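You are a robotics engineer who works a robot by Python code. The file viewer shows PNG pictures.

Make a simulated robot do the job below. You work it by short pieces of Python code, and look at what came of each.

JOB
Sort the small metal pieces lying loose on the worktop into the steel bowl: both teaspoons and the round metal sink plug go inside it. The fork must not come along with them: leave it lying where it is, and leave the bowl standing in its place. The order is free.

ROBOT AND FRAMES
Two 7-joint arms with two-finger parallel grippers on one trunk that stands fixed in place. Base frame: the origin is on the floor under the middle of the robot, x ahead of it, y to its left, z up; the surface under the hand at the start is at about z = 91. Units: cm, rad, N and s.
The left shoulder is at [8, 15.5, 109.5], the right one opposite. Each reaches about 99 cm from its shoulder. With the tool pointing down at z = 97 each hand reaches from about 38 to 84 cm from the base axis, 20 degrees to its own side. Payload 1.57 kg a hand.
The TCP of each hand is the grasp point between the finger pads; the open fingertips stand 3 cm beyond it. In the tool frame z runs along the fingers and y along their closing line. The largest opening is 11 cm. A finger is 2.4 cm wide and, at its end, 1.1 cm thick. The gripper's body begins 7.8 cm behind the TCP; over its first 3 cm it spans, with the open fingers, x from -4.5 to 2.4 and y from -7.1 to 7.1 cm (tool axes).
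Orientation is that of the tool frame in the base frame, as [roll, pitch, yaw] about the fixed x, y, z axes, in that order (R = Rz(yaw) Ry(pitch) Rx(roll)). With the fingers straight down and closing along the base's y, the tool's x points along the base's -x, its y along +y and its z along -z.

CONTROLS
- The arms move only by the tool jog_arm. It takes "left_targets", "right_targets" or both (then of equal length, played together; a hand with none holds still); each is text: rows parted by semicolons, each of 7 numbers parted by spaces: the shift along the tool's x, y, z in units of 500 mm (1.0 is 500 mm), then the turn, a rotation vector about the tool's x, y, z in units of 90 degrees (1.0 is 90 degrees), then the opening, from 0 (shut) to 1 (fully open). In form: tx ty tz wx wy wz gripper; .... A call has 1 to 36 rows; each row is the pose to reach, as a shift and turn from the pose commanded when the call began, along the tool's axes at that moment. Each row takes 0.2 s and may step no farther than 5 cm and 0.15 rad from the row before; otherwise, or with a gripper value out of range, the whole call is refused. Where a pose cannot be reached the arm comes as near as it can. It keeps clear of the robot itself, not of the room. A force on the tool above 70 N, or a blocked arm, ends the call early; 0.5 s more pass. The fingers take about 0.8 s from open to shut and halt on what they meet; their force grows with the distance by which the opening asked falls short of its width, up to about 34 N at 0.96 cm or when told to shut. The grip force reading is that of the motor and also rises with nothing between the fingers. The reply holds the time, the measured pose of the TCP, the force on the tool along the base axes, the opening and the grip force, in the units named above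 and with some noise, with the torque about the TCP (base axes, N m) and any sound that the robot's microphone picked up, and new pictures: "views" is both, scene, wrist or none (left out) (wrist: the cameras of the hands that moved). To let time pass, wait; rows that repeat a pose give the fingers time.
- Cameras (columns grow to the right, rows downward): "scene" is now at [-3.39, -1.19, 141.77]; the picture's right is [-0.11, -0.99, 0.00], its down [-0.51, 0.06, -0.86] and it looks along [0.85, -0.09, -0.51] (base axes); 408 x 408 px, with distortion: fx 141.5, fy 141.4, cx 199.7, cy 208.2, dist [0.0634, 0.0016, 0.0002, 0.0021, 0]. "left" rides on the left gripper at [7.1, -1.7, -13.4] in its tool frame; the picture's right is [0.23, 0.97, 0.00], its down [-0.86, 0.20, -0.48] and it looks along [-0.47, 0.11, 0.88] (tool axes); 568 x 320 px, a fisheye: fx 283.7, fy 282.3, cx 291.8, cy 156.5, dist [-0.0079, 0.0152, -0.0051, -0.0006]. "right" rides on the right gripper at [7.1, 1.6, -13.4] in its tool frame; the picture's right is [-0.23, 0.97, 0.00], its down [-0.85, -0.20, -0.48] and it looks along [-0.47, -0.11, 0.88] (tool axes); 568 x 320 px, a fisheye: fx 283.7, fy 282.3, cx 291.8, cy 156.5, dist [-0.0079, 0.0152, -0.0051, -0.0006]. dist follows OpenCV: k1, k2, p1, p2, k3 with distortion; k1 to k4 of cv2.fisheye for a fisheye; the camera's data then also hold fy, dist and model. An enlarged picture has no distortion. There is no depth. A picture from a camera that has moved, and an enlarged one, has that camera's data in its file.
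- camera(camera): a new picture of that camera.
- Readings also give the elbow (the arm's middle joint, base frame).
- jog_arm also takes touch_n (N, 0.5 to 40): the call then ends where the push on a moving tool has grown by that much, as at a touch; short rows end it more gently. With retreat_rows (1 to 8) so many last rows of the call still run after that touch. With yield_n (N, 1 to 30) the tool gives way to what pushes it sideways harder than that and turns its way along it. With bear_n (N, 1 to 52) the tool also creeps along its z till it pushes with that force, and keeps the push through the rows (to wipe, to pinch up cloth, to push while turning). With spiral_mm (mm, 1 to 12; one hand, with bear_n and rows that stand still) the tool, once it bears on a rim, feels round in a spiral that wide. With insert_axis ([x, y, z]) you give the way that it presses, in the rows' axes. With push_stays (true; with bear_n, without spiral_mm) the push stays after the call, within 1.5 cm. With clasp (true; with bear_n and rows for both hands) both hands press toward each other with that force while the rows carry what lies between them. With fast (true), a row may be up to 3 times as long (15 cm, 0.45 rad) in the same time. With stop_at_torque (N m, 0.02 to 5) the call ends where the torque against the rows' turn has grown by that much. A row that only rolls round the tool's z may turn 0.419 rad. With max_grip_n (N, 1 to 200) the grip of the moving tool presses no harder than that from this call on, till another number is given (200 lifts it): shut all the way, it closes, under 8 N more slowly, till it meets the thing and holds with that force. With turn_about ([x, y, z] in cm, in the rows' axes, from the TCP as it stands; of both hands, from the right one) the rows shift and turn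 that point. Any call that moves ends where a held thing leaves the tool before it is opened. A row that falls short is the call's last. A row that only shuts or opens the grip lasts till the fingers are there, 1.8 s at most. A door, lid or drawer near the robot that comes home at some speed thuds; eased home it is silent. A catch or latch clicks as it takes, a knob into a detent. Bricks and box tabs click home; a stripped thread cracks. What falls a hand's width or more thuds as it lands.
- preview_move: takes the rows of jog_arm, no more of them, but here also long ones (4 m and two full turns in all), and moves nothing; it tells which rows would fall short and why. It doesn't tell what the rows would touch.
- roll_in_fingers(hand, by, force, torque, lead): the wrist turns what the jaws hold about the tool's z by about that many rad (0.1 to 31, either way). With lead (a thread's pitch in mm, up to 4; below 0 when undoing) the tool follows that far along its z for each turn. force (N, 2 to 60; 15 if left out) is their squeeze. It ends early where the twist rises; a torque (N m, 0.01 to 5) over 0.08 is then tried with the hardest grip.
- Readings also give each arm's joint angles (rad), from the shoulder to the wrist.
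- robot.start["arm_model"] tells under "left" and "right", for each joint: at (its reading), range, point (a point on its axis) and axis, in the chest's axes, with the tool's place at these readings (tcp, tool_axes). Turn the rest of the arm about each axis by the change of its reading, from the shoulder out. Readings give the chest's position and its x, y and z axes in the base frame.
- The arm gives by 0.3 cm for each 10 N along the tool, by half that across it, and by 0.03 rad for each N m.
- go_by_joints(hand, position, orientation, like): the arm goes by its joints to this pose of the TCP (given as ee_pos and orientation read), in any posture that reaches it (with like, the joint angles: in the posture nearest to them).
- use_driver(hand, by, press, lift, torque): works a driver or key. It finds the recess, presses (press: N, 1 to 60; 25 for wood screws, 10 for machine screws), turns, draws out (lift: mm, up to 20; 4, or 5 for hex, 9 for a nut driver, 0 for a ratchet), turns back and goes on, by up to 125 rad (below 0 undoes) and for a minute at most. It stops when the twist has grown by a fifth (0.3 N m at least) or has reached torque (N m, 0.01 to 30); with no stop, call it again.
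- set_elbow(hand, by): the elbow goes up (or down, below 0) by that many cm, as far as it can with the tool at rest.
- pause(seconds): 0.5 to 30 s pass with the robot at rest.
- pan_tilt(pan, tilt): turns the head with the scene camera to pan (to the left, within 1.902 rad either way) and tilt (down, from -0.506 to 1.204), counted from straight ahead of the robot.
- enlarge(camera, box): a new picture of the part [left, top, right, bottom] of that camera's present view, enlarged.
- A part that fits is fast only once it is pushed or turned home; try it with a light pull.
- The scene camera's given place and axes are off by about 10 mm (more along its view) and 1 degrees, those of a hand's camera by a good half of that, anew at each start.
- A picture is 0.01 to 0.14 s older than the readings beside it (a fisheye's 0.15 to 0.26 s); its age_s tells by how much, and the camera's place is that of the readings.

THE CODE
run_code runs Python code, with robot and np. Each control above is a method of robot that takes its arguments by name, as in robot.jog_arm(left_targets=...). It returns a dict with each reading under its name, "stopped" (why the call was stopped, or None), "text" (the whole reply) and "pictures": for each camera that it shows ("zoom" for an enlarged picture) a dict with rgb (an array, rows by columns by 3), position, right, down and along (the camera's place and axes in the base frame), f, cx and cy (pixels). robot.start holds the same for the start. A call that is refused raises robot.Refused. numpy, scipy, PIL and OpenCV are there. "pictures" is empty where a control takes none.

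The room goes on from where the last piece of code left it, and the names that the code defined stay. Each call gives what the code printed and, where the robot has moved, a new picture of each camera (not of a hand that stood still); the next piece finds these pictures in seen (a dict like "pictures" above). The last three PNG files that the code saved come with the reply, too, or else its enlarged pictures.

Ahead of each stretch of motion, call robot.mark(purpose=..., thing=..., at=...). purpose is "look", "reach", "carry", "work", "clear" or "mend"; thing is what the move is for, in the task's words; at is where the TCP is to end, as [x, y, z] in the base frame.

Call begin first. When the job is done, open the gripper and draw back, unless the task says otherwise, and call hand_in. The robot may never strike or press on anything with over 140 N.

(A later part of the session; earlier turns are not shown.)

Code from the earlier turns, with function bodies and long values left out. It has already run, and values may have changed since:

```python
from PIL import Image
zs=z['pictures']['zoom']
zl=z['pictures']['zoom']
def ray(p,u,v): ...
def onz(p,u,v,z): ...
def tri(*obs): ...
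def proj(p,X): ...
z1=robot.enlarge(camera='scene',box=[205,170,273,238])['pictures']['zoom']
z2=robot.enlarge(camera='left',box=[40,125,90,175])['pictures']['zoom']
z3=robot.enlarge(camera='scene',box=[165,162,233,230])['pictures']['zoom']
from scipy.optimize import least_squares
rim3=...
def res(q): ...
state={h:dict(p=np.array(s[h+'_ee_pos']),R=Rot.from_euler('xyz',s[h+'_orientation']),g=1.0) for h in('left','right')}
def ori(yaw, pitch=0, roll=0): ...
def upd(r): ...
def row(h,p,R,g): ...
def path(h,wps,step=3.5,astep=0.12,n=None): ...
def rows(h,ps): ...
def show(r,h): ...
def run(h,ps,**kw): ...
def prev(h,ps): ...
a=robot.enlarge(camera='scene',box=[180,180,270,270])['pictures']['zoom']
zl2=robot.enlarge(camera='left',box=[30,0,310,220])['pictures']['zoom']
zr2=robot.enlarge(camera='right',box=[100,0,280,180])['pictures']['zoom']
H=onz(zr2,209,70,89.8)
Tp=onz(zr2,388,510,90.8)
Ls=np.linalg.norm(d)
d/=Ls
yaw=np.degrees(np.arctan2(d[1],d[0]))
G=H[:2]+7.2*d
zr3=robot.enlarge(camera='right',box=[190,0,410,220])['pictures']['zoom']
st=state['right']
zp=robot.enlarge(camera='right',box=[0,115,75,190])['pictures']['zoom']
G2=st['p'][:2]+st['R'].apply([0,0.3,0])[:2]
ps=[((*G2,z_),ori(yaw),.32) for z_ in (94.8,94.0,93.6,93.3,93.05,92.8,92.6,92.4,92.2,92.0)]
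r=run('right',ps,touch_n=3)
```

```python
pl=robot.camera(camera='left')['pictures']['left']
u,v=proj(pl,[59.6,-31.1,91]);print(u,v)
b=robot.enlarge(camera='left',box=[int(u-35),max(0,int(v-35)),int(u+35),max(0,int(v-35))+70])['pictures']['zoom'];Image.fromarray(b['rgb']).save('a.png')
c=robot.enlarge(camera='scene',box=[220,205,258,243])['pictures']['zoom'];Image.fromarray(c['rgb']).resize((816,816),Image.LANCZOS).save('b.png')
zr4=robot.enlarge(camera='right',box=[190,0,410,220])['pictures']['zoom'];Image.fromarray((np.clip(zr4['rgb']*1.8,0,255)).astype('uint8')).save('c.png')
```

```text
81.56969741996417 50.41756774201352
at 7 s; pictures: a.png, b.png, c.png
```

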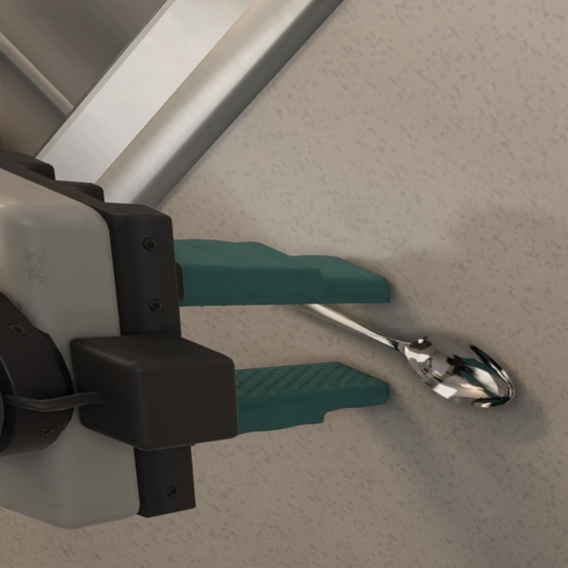

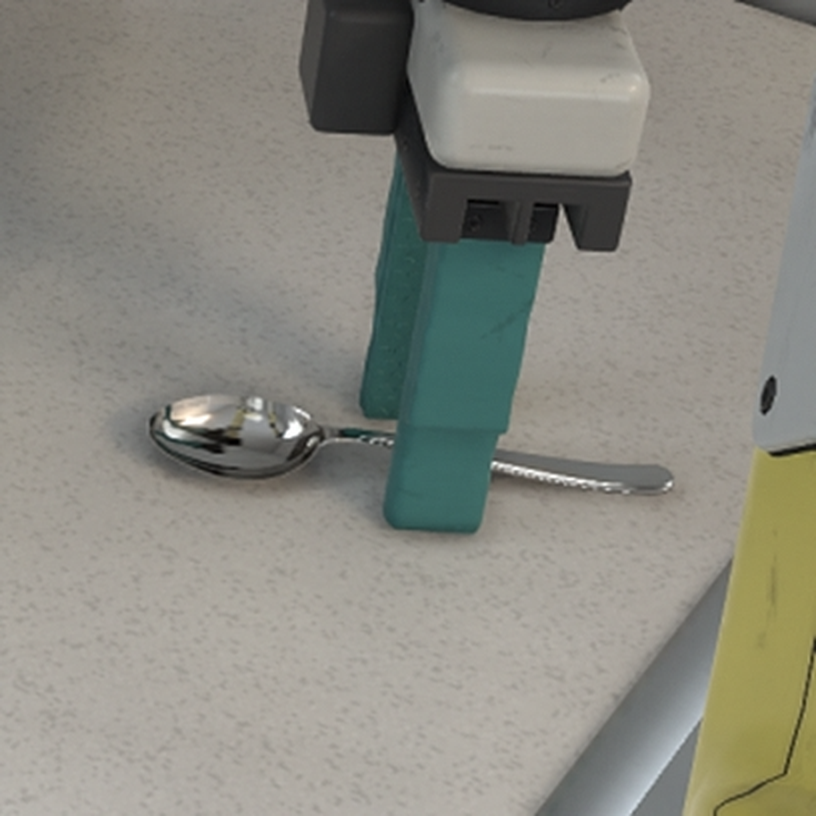

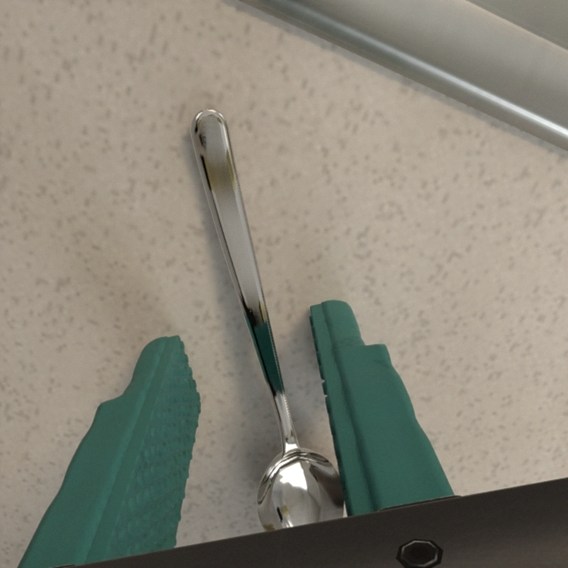

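```python
st=state['right']
P=st['p']+st['R'].apply([0,0.25,0]);P[2]=94.08
r=run('right',[(P,ori(yaw),.25),(P,ori(yaw),0)])
if r['stopped'] is None and r['right_width']>0.15:
    robot.mark(purpose='carry',thing='teaspoon by the sink',at=[81,-11,97])
    r=run('right',path('right',[((P[0]+.3,P[1]+.3,100),ori(yaw),0),((66,-24,109),ori(62,5),0),((77,-13.5,110),ori(35,12),0)],step=3.2))
    b=robot.enlarge(camera='scene',box=[165,150,245,230])['pictures']['zoom'];Image.fromarray(b['rgb']).resize((816,816),Image.LANCZOS).save('a.png')
```

```text
stopped: None | t 8.0 | pos [59.42, -31.17, 94.12] ori [-3.141, -0.003, -1.76] F [-0.4, 0.1, -0.1] w 0.52 grip 34.2 q [0.272, 0.557, 0.009, 1.724, -0.222, 0.827, -1.499] elbow [31.21, -26.83, 139.27]
stopped: None | t 11.1 | pos [77.09, -13.51, 110.01] ori [3.141, 0.208, -2.531] F [0.3, 0.5, -0.5] w 0.52 grip 33.7 q [-0.063, 0.75, -0.033, 0.979, -0.026, 1.239, -0.578] elbow [37.67, -17.89, 135.61]
at 11 s; pictures: scene, right, a.png
```

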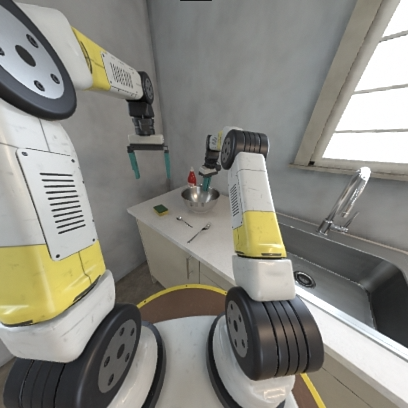

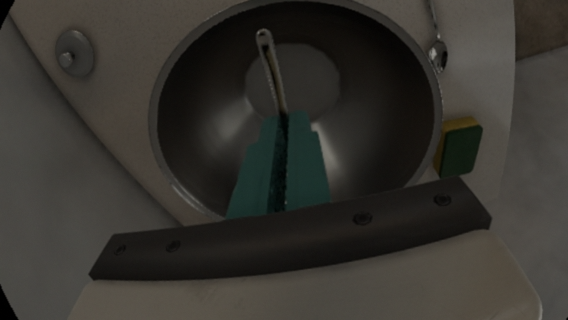

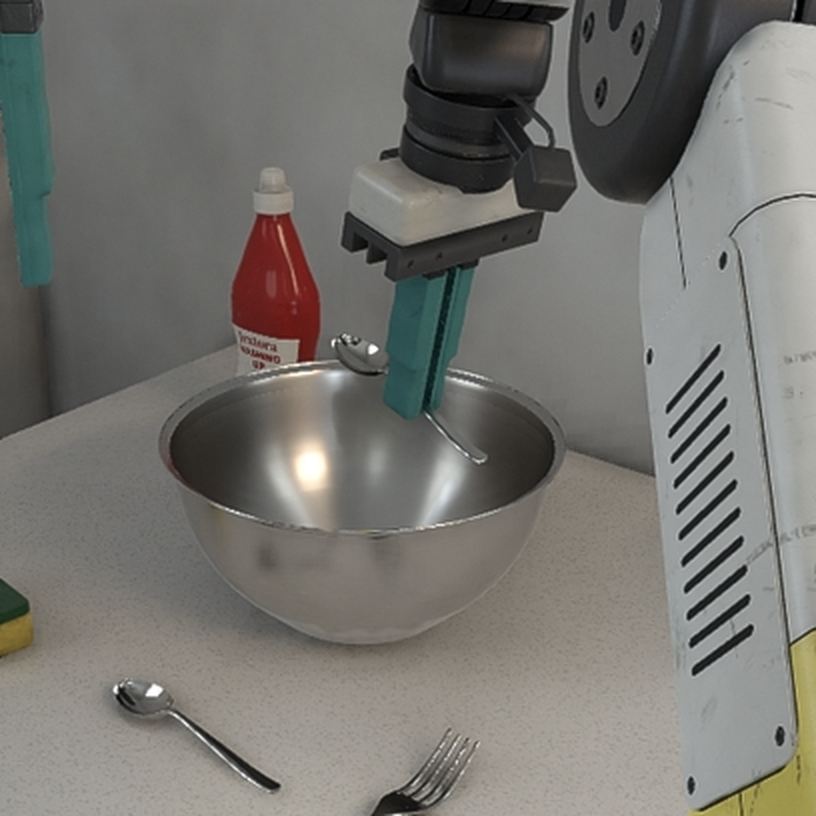

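```python
pr3=robot.camera(camera='right')['pictures']['right']
Image.fromarray((np.clip(pr3['rgb']*1.8,0,255)).astype('uint8')).resize((1704,960),Image.LANCZOS).save('a.png')
zp2=robot.enlarge(camera='right',box=[30,10,120,100])['pictures']['zoom'];Image.fromarray(zp2['rgb']).save('b.png')
zsl=robot.enlarge(camera='right',box=[390,0,480,90])['pictures']['zoom'];Image.fromarray(zsl['rgb']).save('c.png')
```

```text
at 11 s; pictures: a.png, b.png, c.png
```

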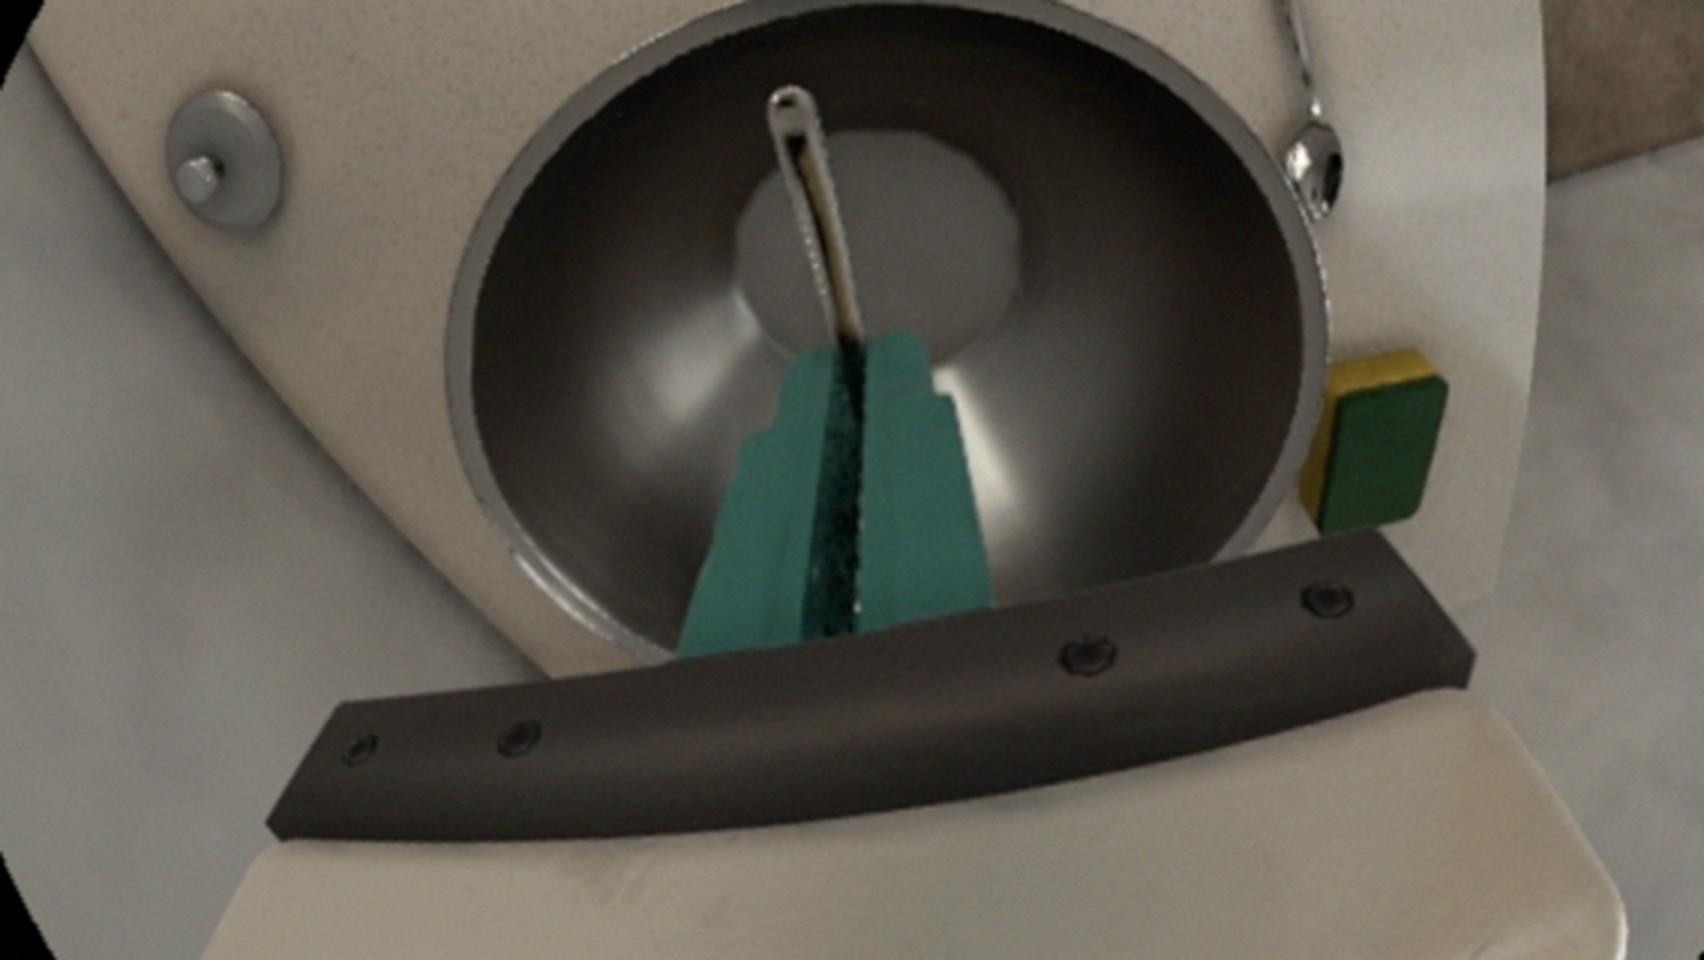

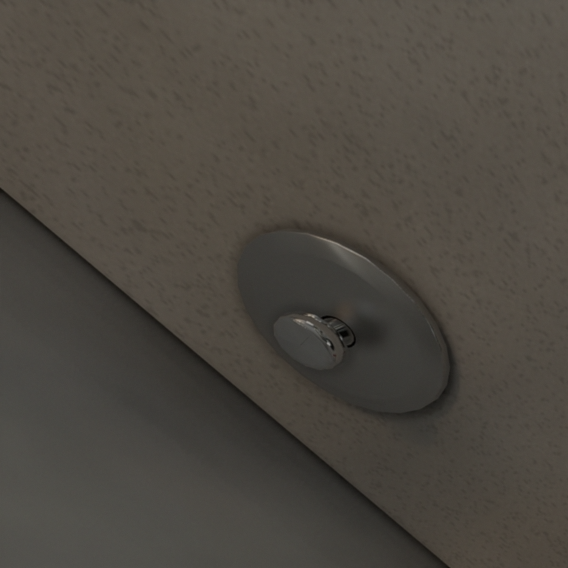

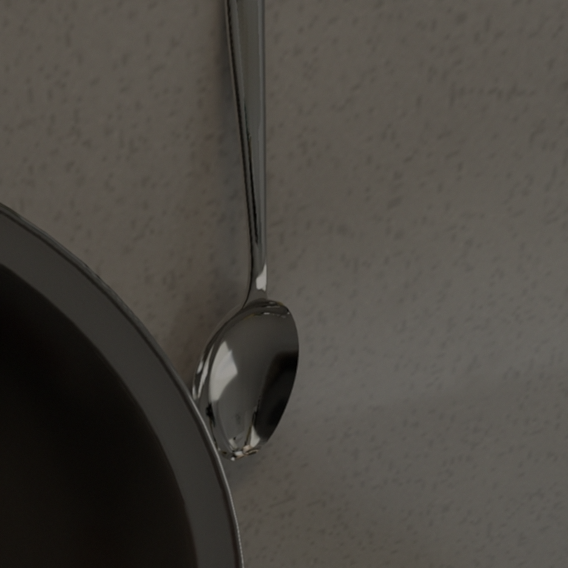

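```python
rimR=[(443,370),(455,270),(500,180),(580,90),(690,20),(1130,30),(1220,90),(1290,180),(1328,290),(1320,420),(1255,545),(465,485),(520,575),(630,655)]
flo=[(735,250),(745,200),(840,130),(900,130),(975,160),(1018,225),(1015,285),(980,340),(760,330)]
def fitc(p,pts,Z,k=3):
    X=np.array([onz(p,(u+.5)/k-.5,(v+.5)/k-.5,Z)[:2] for u,v in pts])
    o=least_squares(lambda q:np.hypot(*(X-q[:2]).T)-q[2],[*X.mean(0),10]);return o.x,round(float(np.std(o.fun)),2)
for Z in(101,102,103,104): print(Z,fitc(pr3,rimR,Z),fitc(z3,rim3,Z,2))
print('floor',fitc(pr3,flo,91.2))
print('knob',tri((zp,183,330),(zp2,304,343)),tri((z1,419/2,381/2),(z2,258,318),(zp,183,330),(zp2,304,343)))
print('stem',tri((zp,271,303),(zp2,338,332)),onz(zp2,338,332,91.6),onz(zp,271,303,91.6))
print('disc',fitc(zp2,[(238,270),(255,238),(300,231),(360,255),(420,305),(450,365),(435,402),(390,412),(320,387),(265,337)],91.3,1))
print('wall',onz(zp2,0,188,91),onz(zp2,449,567,91),onz(pr3,550/3,678/3,91))
print('spoonL tip',tri((zsl,240,458),(zl,481,371)),onz(zsl,240,458,91.8),'neck',onz(zsl,259,290,92), 'handle',onz(zsl,244,0,91.3))
```

```text
101 (array([83.08, -9.9 , 14.51]), 0.07) (array([ 84.35, -11.43,  13.58]), 0.15)
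102 (array([ 82.35, -10.28,  13.8 ]), 0.07) (array([ 82.19, -11.18,  13.25]), 0.14)
103 (array([ 81.61, -10.67,  13.09]), 0.07) (array([ 80.04, -10.93,  12.92]), 0.14)
104 (array([ 80.88, -11.05,  12.38]), 0.06) (array([ 77.89, -10.68,  12.58]), 0.14)
floor (array([ 81.28, -10.83,   5.67]), 0.06)
knob (array([ 85.28, -40.11,  92.93]), [0.29, 0.29]) (array([ 85.48, -40.31,  92.36]), [0.46, 0.2, 0.62, 0.09])
stem (array([ 85.23, -39.95,  91.38]), [0.26, 0.26]) [ 84.91 -39.5   91.6 ] [ 85.25 -40.11  91.6 ]
disc (array([ 84.82, -39.33,   3.36]), 0.04)
wall [ 83.92 -49.46  91.  ] [ 96.14 -37.41  91.  ] [114.37 -19.59  91.  ]
spoonL tip (array([72.01,  5.47, 91.62]), [0.27, 0.27]) [71.74  5.14 91.8 ] neck [68.02  2.14 92.  ] handle [63.37 -2.33 91.3 ]
at 11 s; pictures: none, as the robot has not moved
```

```python
B=np.array([81.3,-10.8])
def tcp_for(tip,R): return np.array(tip,float)-R.apply([0,0,3])
Rb=ori(30,9); hd=np.array([np.cos(np.radians(30)),np.sin(np.radians(30))]); lf=np.array([-hd[1],hd[0]])
tipxy=B+0.8*hd+1.0*lf
Pb=tcp_for([*tipxy,92.6],Rb);print(Pb)
ps=path('right',[(Pb+[-.3,-.2,9],Rb,0),(Pb+[0,0,1.5],Rb,0)],step=3)
pv=prev('right',ps+[(Pb-[0,0,.5],Rb,0)])
if 'every row' in pv['text']:
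    robot.mark(purpose='carry',thing='teaspoon by the sink',at=list(Pb))
    r=run('right',ps)
    r=run('right',[(Pb+[0,0,dz],Rb,0) for dz in(1.0,.6,.3,0,-.25)],touch_n=2.5)
```

```text
[81.09 -9.77 95.56]
every row is in reach
stopped: None | t 12.9 | pos [80.99, -9.81, 97.11] ori [-3.137, 0.158, -2.614] F [0.1, -0.4, -0.3] w 0.52 grip 33.8 q [-0.108, 1.002, -0.063, 0.874, -0.045, 1.129, -0.443] elbow [42.92, -14.92, 127.79]
stopped: stopped in row 5 (right hand): the force on the tool changed by as much as was asked; the commanded pose now lies on the row's line, as far along as the tool got | t 14.7 | pos [81.26, -9.73, 95.37] ori [3.137, 0.162, -2.625] F [-0.9, 0.2, 0.4] w 0.52 grip 33.8 q [-0.101, 1.021, -0.059, 0.883, -0.038, 1.101, -0.44] elbow [43.36, -14.74, 126.95]
at 15 s; pictures: scene, right
```

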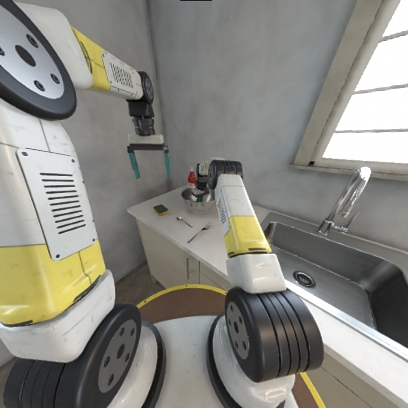

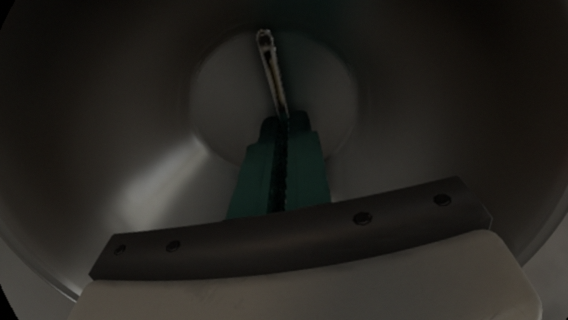

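```python
K=np.array([85.0,-39.7,93.05])
for pit in(22,25,28,32):
    Rp=ori(-36,pit); ax=Rp.apply([0,0,1]); Pp=K+0.6*ax-3*ax
    print(pit,Pp); prev('right',[((80,-11,110),ori(20,12),.4),((81,-31,108),ori(-28,pit-3),.4),(Pp-5*ax,Rp,.4),(Pp+[.7,-.5,-.3],Rp,.4)])
```

```text
22 [ 84.27 -39.17  95.28]
every row is in reach
25 [ 84.18 -39.1   95.23]
every row is in reach
28 [ 84.09 -39.04  95.17]
every row is in reach
32 [ 83.97 -38.95  95.09]
every row is in reach
at 15 s; pictures: scene
```

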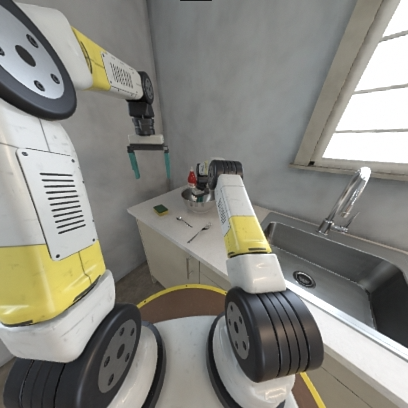

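```python
st=state['right'];P=st['p'].copy();Rn=st['R']
Rp=ori(-36,22); ax=Rp.apply([0,0,1]); Pp=K+0.6*ax-3*ax
robot.mark(purpose='clear',thing='teaspoon by the sink',at=list(P))
r=run('right',[(P,Rn,.33)])
robot.mark(purpose='reach',thing='sink plug',at=list(Pp))
r=run('right',path('right',[((80.5,-10.3,104),ori(28,10),.35),((79.5,-16,110),ori(10,14),.4),((80.5,-30,108.5),ori(-22,19),.42),(Pp-5*ax,Rp,.42)],step=3.2))
zp3=robot.enlarge(camera='right',box=[190,20,390,220])['pictures']['zoom'];Image.fromarray((np.clip(zp3['rgb']*1.8,0,255)).astype('uint8')).save('a.png')
b=robot.enlarge(camera='left',box=[20,100,120,200])['pictures']['zoom'];Image.fromarray(b['rgb']).save('b.png')
```

```text
stopped: None | t 15.4 | pos [81.21, -9.69, 95.39] ori [3.136, 0.161, -2.627] F [-0.1, 0.5, 0.4] w 3.62 grip 0.0 q [-0.101, 1.019, -0.059, 0.885, -0.038, 1.101, -0.44] elbow [43.31, -14.98, 126.67]
stopped: None | t 19.2 | pos [82.86, -38.14, 100.15] ori [-3.135, 0.381, 2.519] F [-0.2, 0.0, 0.4] w 4.7 grip 0.0 q [0.072, 0.962, -0.372, 0.857, 0.01, 0.951, 0.367] elbow [42.06, -22.23, 127.99]
at 19 s; pictures: scene, right, a.png, b.png
```

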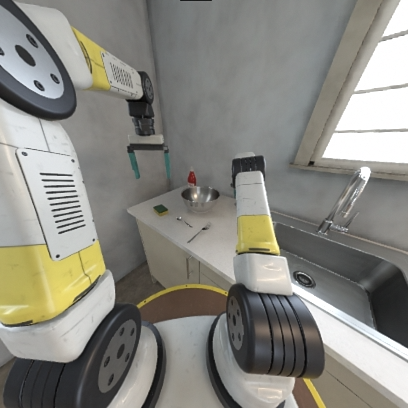

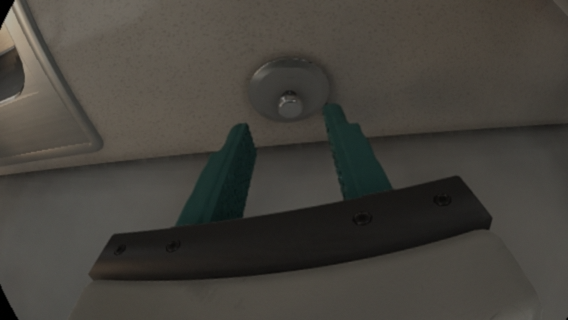

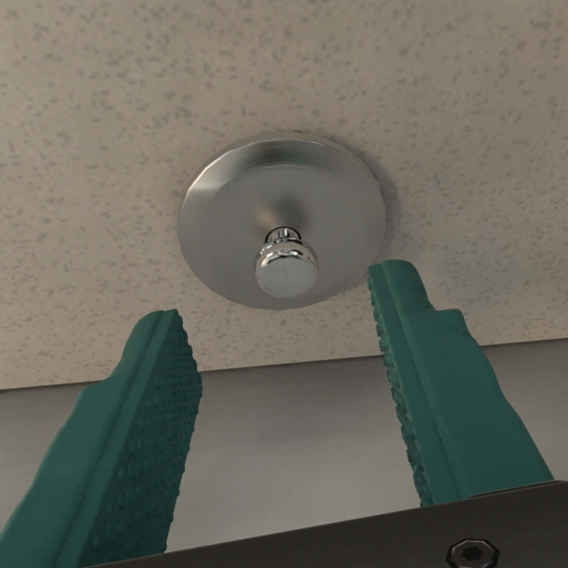

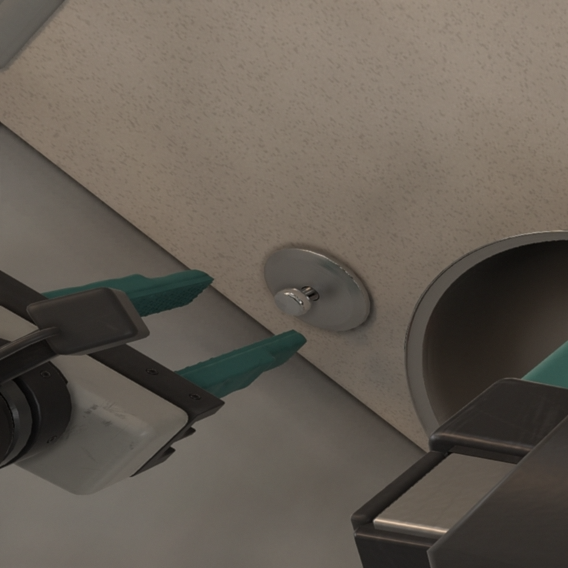

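```python
st=state['right']
for y in(-2.35,2.35): print(proj(zp3,st['p']+st['R'].apply([1.2,y,3])),proj(zp3,st['p']+st['R'].apply([-1.2,y,3])), 'left cam',proj(b,st['p']+st['R'].apply([0,y,3])))
print(zp3['f'])
for du,dv in((0,0),(8,7)):
    print('knob',tri((zp3,287+du,276+dv),(zp2,304,343),(zp,183,330)),onz(zp3,287+du,276+dv,93.4),'stem',tri((zp3,283+du,240+dv),(zp2,338,332),(zp,271,303)),onz(zp3,283+du,240+dv,91.6))
    print(fitc(zp3,[(u+du,v+dv) for u,v in[(178,228),(195,180),(235,148),(290,138),(345,152),(380,190),(386,225),(365,272),(320,302),(270,309),(215,293),(187,262)]],91.3,1))
print('knob dia',np.linalg.norm(onz(zp3,254,272,93.2)-onz(zp3,319,264,93.2)))
```

```text
[193.4  315.42] [219.96 398.12] left cam [185.68 295.97]
[380.99 273.9 ] [396.74 361.54] left cam [264.41 343.8 ]
706.3
knob (array([ 85.12, -40.06,  92.97]), [0.15, 0.26, 0.34]) [ 84.67 -39.75  93.4 ] stem (array([ 85.01, -39.9 ,  91.46]), [0.19, 0.25, 0.32]) [ 84.7  -39.78  91.6 ]
(array([ 84.69, -39.74,   3.33]), 0.01)
knob (array([ 85.32, -40.11,  92.91]), [0.04, 0.3, 0.29]) [ 85.05 -39.81  93.4 ] stem (array([ 85.22, -39.95,  91.38]), [0.01, 0.26, 0.26]) [ 85.09 -39.83  91.6 ]
(array([ 85.08, -39.78,   3.38]), 0.02)
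knob dia 1.9799126856442621
at 19 s; pictures: none, as the robot has not moved
```

```python
K=np.array([85.15,-39.7,92.95]);Pp=K+0.6*ax-3*ax
robot.mark(purpose='reach',thing='sink plug',at=list(Pp))
ps=path('right',[(Pp,Rp,.38)],step=1.3)+[(Pp,Rp,.36),(Pp,Rp,0)]
r=run('right',ps,max_grip_n=20)
zp4=robot.enlarge(camera='right',box=[190,20,390,220])['pictures']['zoom'];Image.fromarray((np.clip(zp4['rgb']*1.8,0,255)).astype('uint8')).save('a.png')
b=robot.enlarge(camera='left',box=[30,115,100,185])['pictures']['zoom'];Image.fromarray(b['rgb']).save('b.png')
if r['stopped'] is None and 1.5<r['right_width']<2.3:
    robot.mark(purpose='carry',thing='sink plug',at=[80.5,-12,97])
    r=run('right',path('right',[(Pp+[-1,1,7],Rp,0),((81.5,-31,110),ori(-26,22),0),((79.5,-15,110.5),ori(0,22),0)],step=3.2))
    zb=robot.enlarge(camera='right',box=[170,0,410,220])['pictures']['zoom'];Image.fromarray((np.clip(zb['rgb']*1.8,0,255)).astype('uint8')).save('c.png')
```

```text
stopped: None | t 22.6 | pos [84.34, -39.12, 95.07] ori [3.141, 0.386, 2.517] F [0.0, 0.2, 0.5] w 2.0 grip 19.5 q [0.112, 1.068, -0.354, 0.775, 0.023, 0.915, 0.365] elbow [43.89, -23.21, 124.37]
stopped: None | t 25.7 | pos [79.46, -15.09, 110.57] ori [3.136, 0.389, 3.135] F [0.4, -0.1, 0.0] w 2.0 grip 19.3 q [-0.169, 0.677, -0.185, 1.152, -0.058, 0.934, 0.044] elbow [34.92, -16.11, 138.1]
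at 26 s; pictures: scene, right, a.png, b.png, c.png
```

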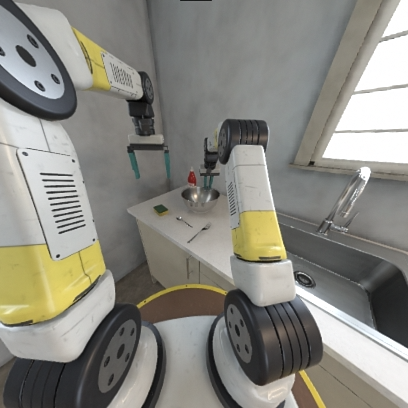

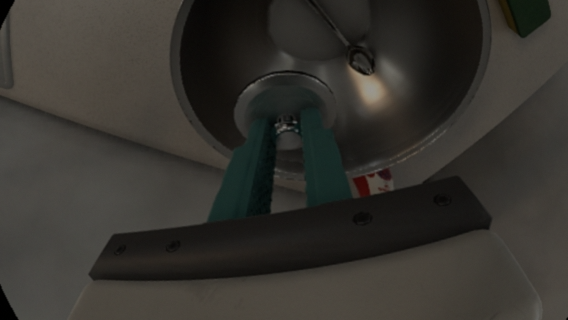

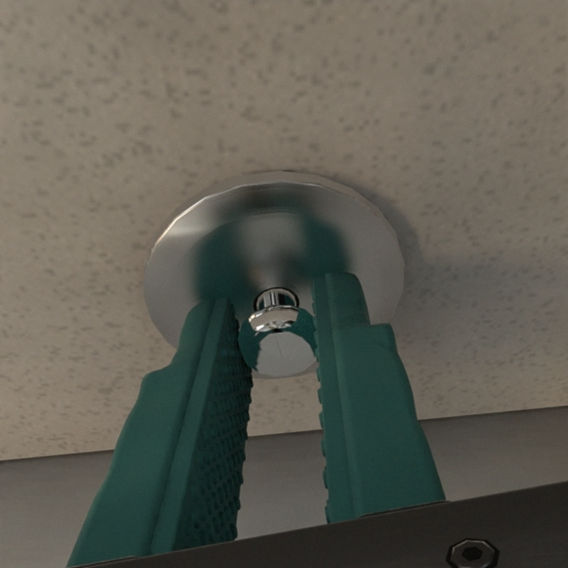

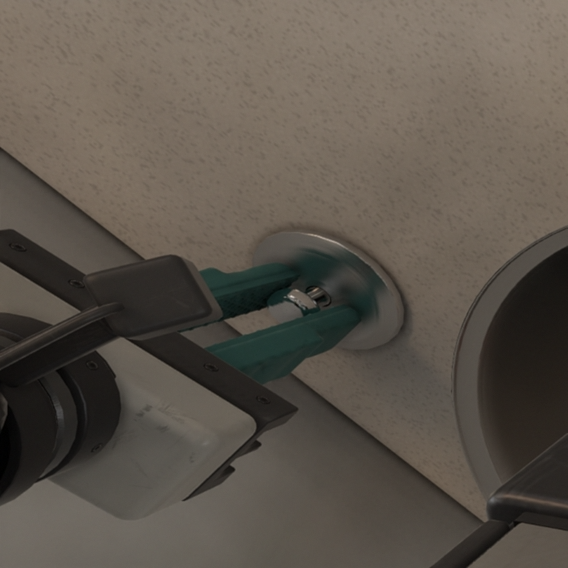

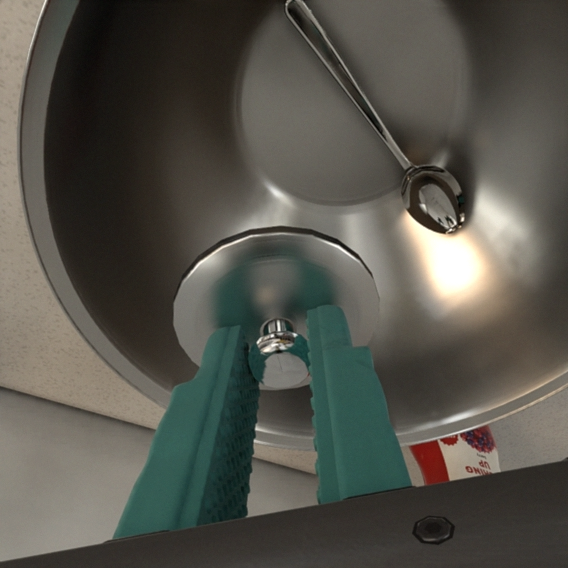

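```python
print('spoon in bowl',onz(zb,293,3,91.4),onz(zb,455,232,93),onz(zb,410,168,92.7),'floor',fitc(zb,[(240,100),(258,40),(270,178),(330,203),(385,195),(450,135),(466,75),(445,5)],91.2,1))
Rq=ori(0,15);Pq=tcp_for([82.6,-13.3,93.1],Rq);print(Pq)
robot.mark(purpose='carry',thing='sink plug',at=list(Pq))
r=run('right',path('right',[(Pq+[-.4,-.2,8],Rq,0),(Pq+[0,0,1.3],Rq,0)],step=3))
if r['stopped'] is None:
    r=run('right',[(Pq+[0,0,dz],Rq,0) for dz in(.85,.45,.15,-.1,-.35)],touch_n=2.5)
zb2=robot.enlarge(camera='right',box=[170,0,410,220])['pictures']['zoom'];Image.fromarray((np.clip(zb2['rgb']*2.2,0,255)).astype('uint8')).save('a.png')
```

```text
spoon in bowl [ 76.06 -12.36  91.4 ] [88.76 -5.61 93.  ] [84.31 -7.94 92.7 ] floor (array([ 81.  , -10.29,   5.6 ]), 0.07)
[ 81.82 -13.3   96.  ]
stopped: None | t 27.5 | pos [81.87, -13.37, 97.22] ori [-3.14, 0.262, -3.14] F [0.3, 0.0, 0.2] w 2.0 grip 19.5 q [-0.14, 0.929, -0.168, 1.037, -0.044, 0.925, 0.054] elbow [41.56, -14.59, 130.29]
stopped: stopped in row 5 (right hand): the force on the tool changed by as much as was asked; the commanded pose now lies on the row's line, as far along as the tool got | t 28.9 | pos [81.92, -13.14, 96.29] ori [-3.14, 0.262, -3.14] F [-0.1, 0.4, -0.7] w 2.0 grip 19.4 q [-0.14, 0.939, -0.168, 1.044, -0.044, 0.908, 0.056] elbow [42.04, -14.6, 130.29]
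at 29 s; pictures: scene, right, a.png
```

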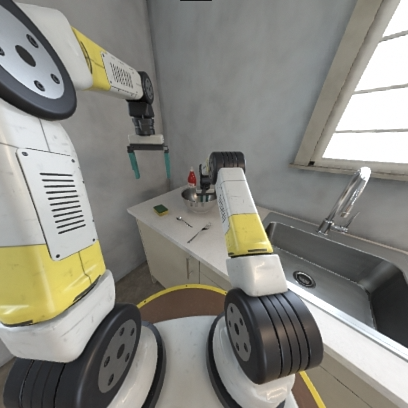

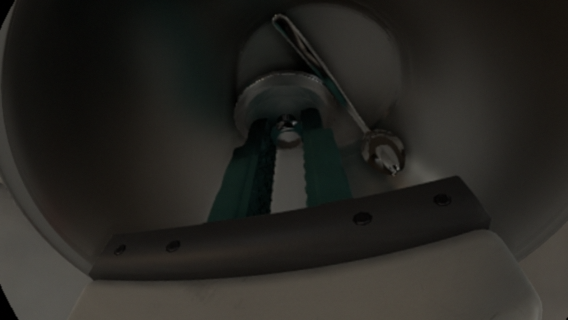

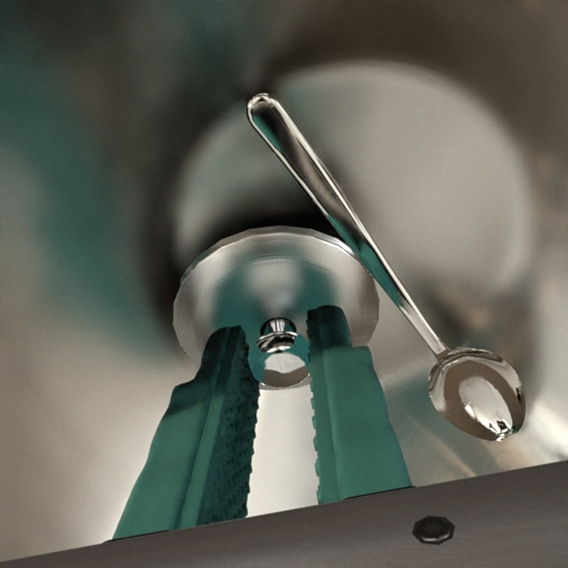

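```python
st=state['right'];P=st['p'].copy();Rn=st['R']
robot.mark(purpose='clear',thing='sink plug',at=[60,-35,120])
r=run('right',[(P,Rn,.38)])
r=run('right',path('right',[((80.5,-13.3,105),Rq,.38),((76,-17,113),Rq,.38),((60,-35,120),Rq,.38)],step=3.5))
zl3=robot.enlarge(camera='left',box=[170,60,270,160])['pictures']['zoom'];Image.fromarray(zl3['rgb']).save('a.png')
zs3=robot.enlarge(camera='scene',box=[140,160,280,270])['pictures']['zoom']
Image.fromarray(np.hstack([zs['rgb'],zs3['rgb']])).resize((1632,816),Image.LANCZOS).save('b.png')
# rail corners in tool frame
pr=robot.camera(camera='right')['pictures']['right'];st=state['right']
for u,v in((113,234),(459,176)):
    o,d=ray(pr,u,v);o=st['R'].inv().apply(o-st['p']);d=st['R'].inv().apply(d);print(o+d*(-7.8-o[2])/d[2], o+d*(2.4-o[0])/d[0])
```

```text
stopped: None | t 29.6 | pos [81.88, -13.09, 96.36] ori [-3.14, 0.26, -3.14] F [0.2, -0.5, 0.3] w 4.15 grip 0.1 q [-0.138, 0.937, -0.168, 1.045, -0.044, 0.908, 0.054] elbow [41.85, -14.65, 129.97]
stopped: None | t 32.8 | pos [59.97, -35.17, 119.97] ori [3.141, 0.263, -3.138] F [0.0, -0.8, -0.3] w 4.15 grip 0.0 q [0.117, 0.223, -0.225, 1.482, -0.01, 1.138, -0.353] elbow [20.41, -23.59, 145.98]
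[ 2.81 -5.21 -7.8 ] [ 2.4  -5.85 -7.29]
[ 2.72  5.15 -7.8 ] [ 2.4  5.4 -7.4]
at 33 s; pictures: scene, right, a.png, b.png
```

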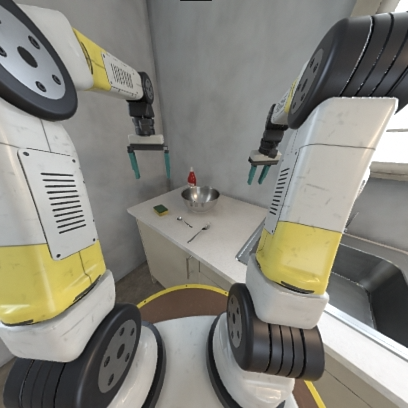

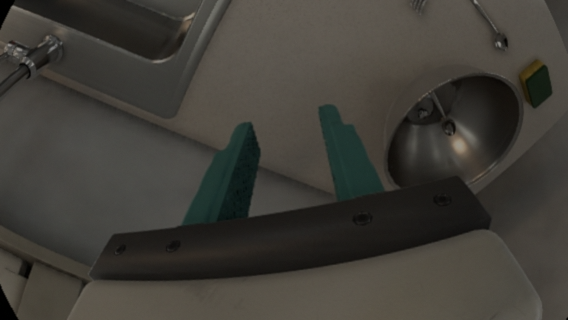

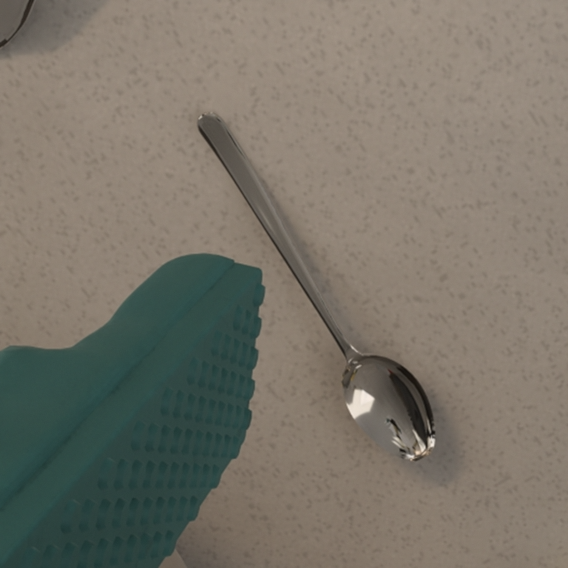

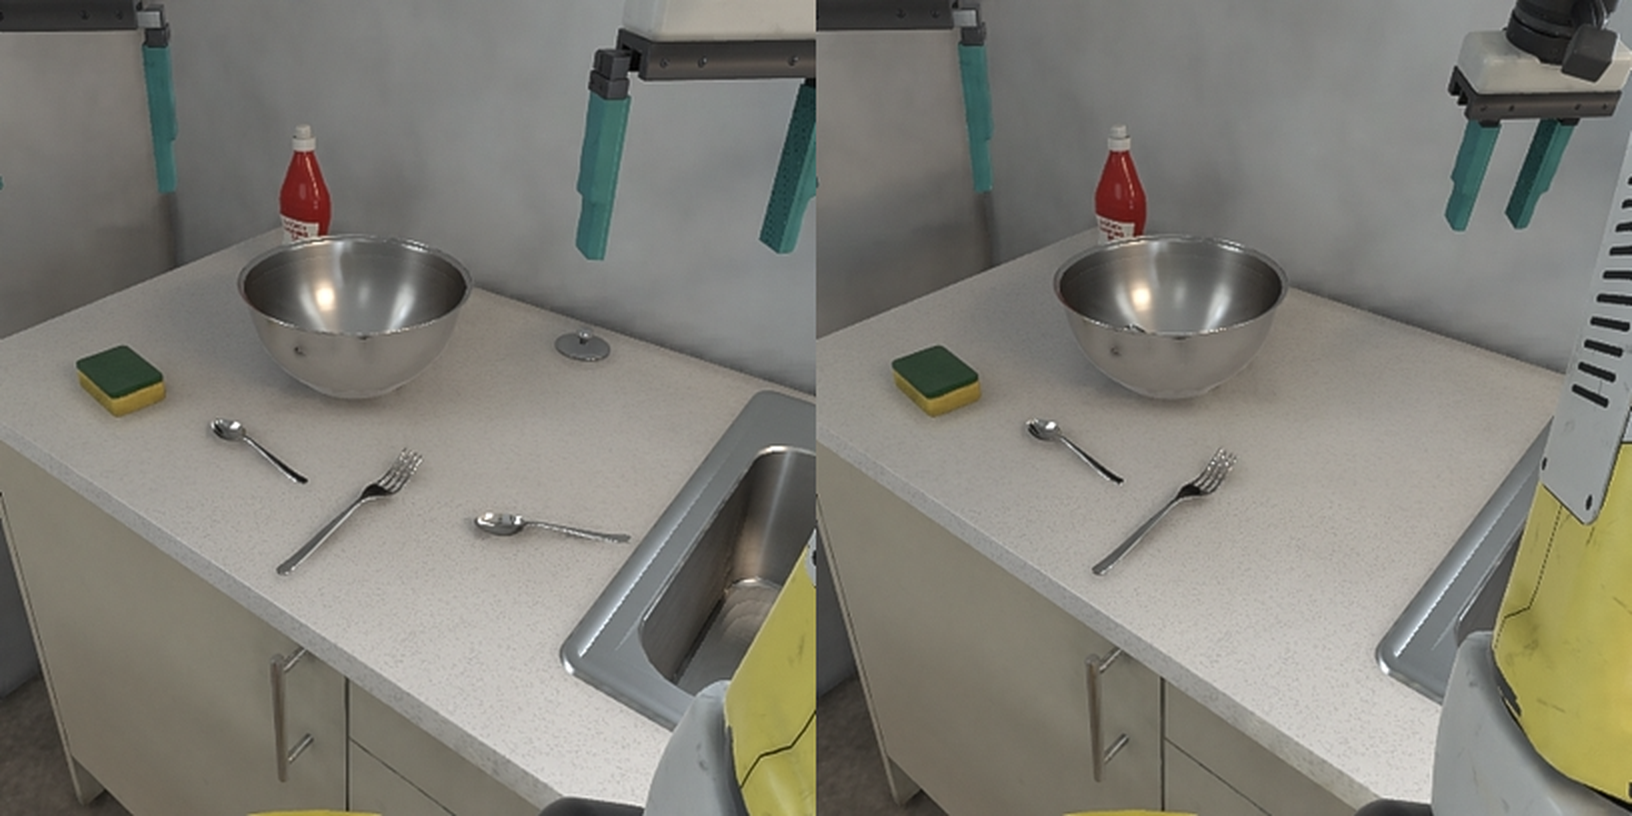

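```python
H=onz(zl3,203,115,91.1);Tp=onz(zl3,421,457,91.9);d=(Tp-H)[:2];Ls=np.linalg.norm(d);d/=Ls;yawL=np.degrees(np.arctan2(d[1],d[0]));G=H[:2]+6.9*d
print(H,Tp,Ls,yawL,G)
RL=ori(yawL,20,-2);axL=RL.apply([0,0,1]);PL=tcp_for([*G,91.4],RL);print(PL)
def rimclear(P,R,Bc=(81.3,-10.6),rr=13.1,zr_=103):
    th=np.linspace(0,2*np.pi,720);rim=np.c_[Bc[0]+rr*np.cos(th),Bc[1]+rr*np.sin(th),np.full(720,zr_)]
    q=R.inv().apply(rim-P);out=[]
    for lo,hi in(([-2.6,-5.6,-10],[2.6,5.6,-7.5]),([-2.8,-6.1,-13.3],[2.8,6.1,-9.8]),([-4.8,-2.5,-13.3],[0,2.5,-8.5]),([5.5,-4,-17],[10.5,4,-12.3])):
        out.append(round(float(np.linalg.norm(np.maximum(np.maximum(lo-q,q-hi),0),axis=1).min()),2))
    return out
print('clear',rimclear(PL,RL))
robot.mark(purpose='reach',thing='teaspoon beside the bowl',at=list(PL))
r=run('left',path('left',[(PL-12*axL+[-.5,1,0],ori(yawL-3,18,-2),.35),(PL-3*axL,RL,.27)],step=3.2))
zl4=robot.enlarge(camera='left',box=[180,0,400,220])['pictures']['zoom'];Image.fromarray(zl4['rgb']).save('a.png')
zr5=robot.enlarge(camera='right',box=[420,0,560,130])['pictures']['zoom'];Image.fromarray((np.clip(zr5['rgb']*1.8,0,255)).astype('uint8')).save('b.png')
c=robot.enlarge(camera='scene',box=[155,170,225,240])['pictures']['zoom'];Image.fromarray(c['rgb']).resize((816,816),Image.LANCZOS).save('c.png')
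```

```text
[61.45 -3.35 91.1 ] [71.93  5.65 91.9 ] 13.81082899770561 40.62515869441527 [66.69  1.15]
[65.85  0.55 94.22]
clear [0.97, 1.64, 3.63, 7.29]
stopped: None | t 36.8 | pos [65.08, -0.16, 97.13] ori [-3.105, 0.35, -2.419] F [0.0, -0.9, 1.0] w 2.89 grip 0.0 q [-0.579, 0.661, -0.236, 1.696, -0.466, 0.716, 1.438] elbow [31.03, 5.97, 139.91]
at 37 s; pictures: scene, left, a.png, b.png, c.png
```

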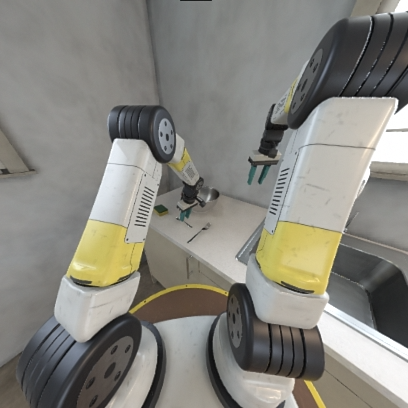

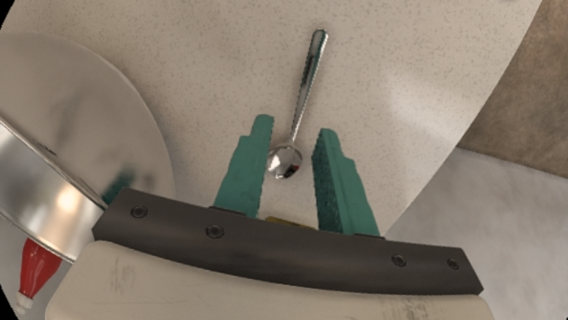

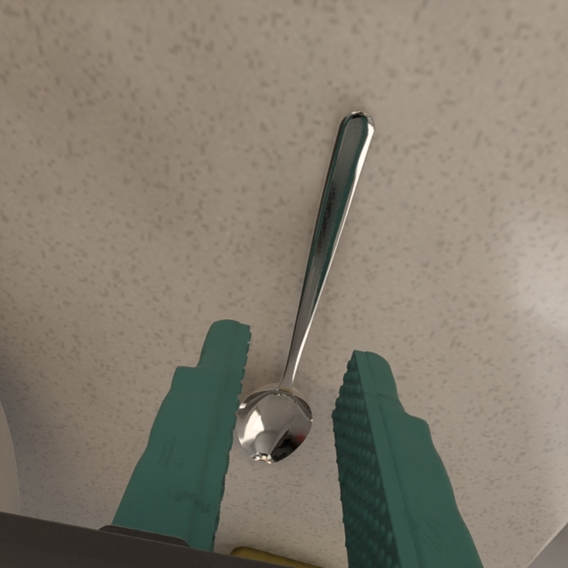

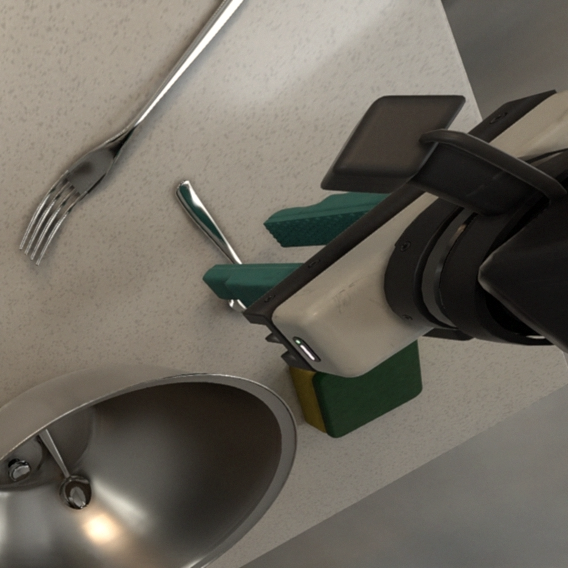

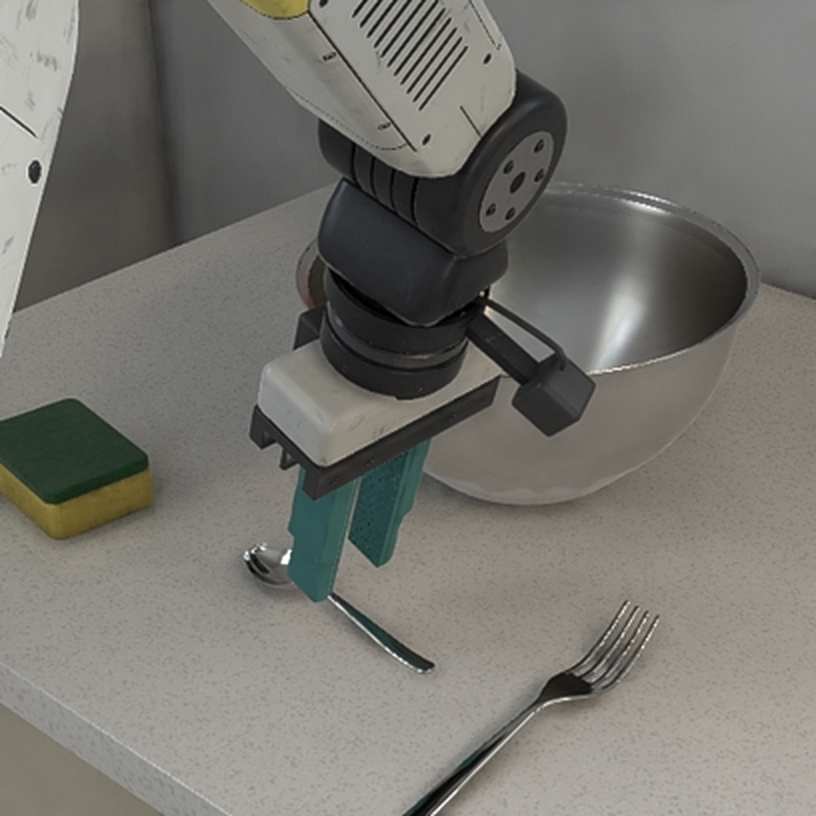

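```python
st=state['left']
pp=[proj(zl4,st['p']+st['R'].apply([1.2,y,3])) for y in(-1.45,1.45)];print(pp)
off=np.mean(pp,0)-np.mean([(251,325),(354,350)],0);print(off)
for o_ in((0,0),off*[1,0]):
    H=onz(zl4,358+o_[0],111+o_[1],91.2);N=onz(zl4,285+o_[0],388+o_[1],92.1);Tp=onz(zl4,263+o_[0],462+o_[1],91.9)
    d=(Tp-H)[:2];Ls=np.linalg.norm(d);d/=Ls;print(H,N,Tp,Ls,np.degrees(np.arctan2(d[1],d[0])),H[:2]+6.9*d)
```

```text
[array([246.76, 311.64]), array([347.35, 333.93])]
[ -5.44 -14.71]
[61.28 -3.36 91.2 ] [68.24  2.92 92.1 ] [71.82  6.07 91.9 ] 14.149805380489594 41.806025824194506 [66.42  1.24]
[61.39 -3.44 91.2 ] [68.41  2.82 92.1 ] [72.03  5.96 91.9 ] 14.19484177076279 41.460653055245665 [66.56  1.13]
at 37 s; pictures: none, as the robot has not moved
```

```python
RL=ori(41.3,20,-2);axL=RL.apply([0,0,1]);PL=tcp_for([66.45,1.05,91.4],RL);print(PL,rimclear(PL,RL))
robot.mark(purpose='reach',thing='teaspoon beside the bowl',at=list(PL))
ps=[(PL-2*axL,RL,.27),(PL-1.1*axL+[.1,.1,0],RL,.27)]+[(PL+[0,0,dz],RL,.27) for dz in(.55,.25,0,-.2,-.4,-.55)]
r=run('left',ps,touch_n=3)
st=state['left'];print(r['left_torque'])
if r['stopped'] and st['p'][2]<94.45:
    P=st['p']+[0,0,0.0]
    r=run('left',[(P,st['R'],0)])
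zl5=robot.enlarge(camera='left',box=[180,0,400,220])['pictures']['zoom'];Image.fromarray(zl5['rgb']).save('a.png')
zr5=robot.enlarge(camera='right',box=[420,0,560,130])['pictures']['zoom'];Image.fromarray((np.clip(zr5['rgb']*1.8,0,255)).astype('uint8')).save('b.png')
c=robot.enlarge(camera='scene',box=[155,170,225,240])['pictures']['zoom'];Image.fromarray(c['rgb']).resize((816,816),Image.LANCZOS).save('c.png')
```

```text
[65.61  0.45 94.22] [1.1, 1.72, 3.76, 7.39]
stopped: stopped in row 7 (left hand): the force on the tool changed by as much as was asked; the commanded pose now lies on the row's line, as far along as the tool got | t 39.1 | pos [65.44, 0.5, 94.4] ori [-3.106, 0.347, -2.409] F [0.3, 0.2, -0.5] w 2.89 grip 0.0 q [-0.567, 0.712, -0.25, 1.702, -0.469, 0.66, 1.452] elbow [32.72, 5.69, 138.92]
[0.02, 0.03, -0.03]
stopped: None | t 39.9 | pos [65.46, 0.51, 94.44] ori [-3.109, 0.349, -2.413] F [1.0, -0.7, 0.0] w 0.48 grip 33.8 q [-0.567, 0.712, -0.25, 1.7, -0.469, 0.661, 1.45] elbow [32.72, 5.69, 138.92]
at 40 s; pictures: scene, left, a.png, b.png, c.png
```

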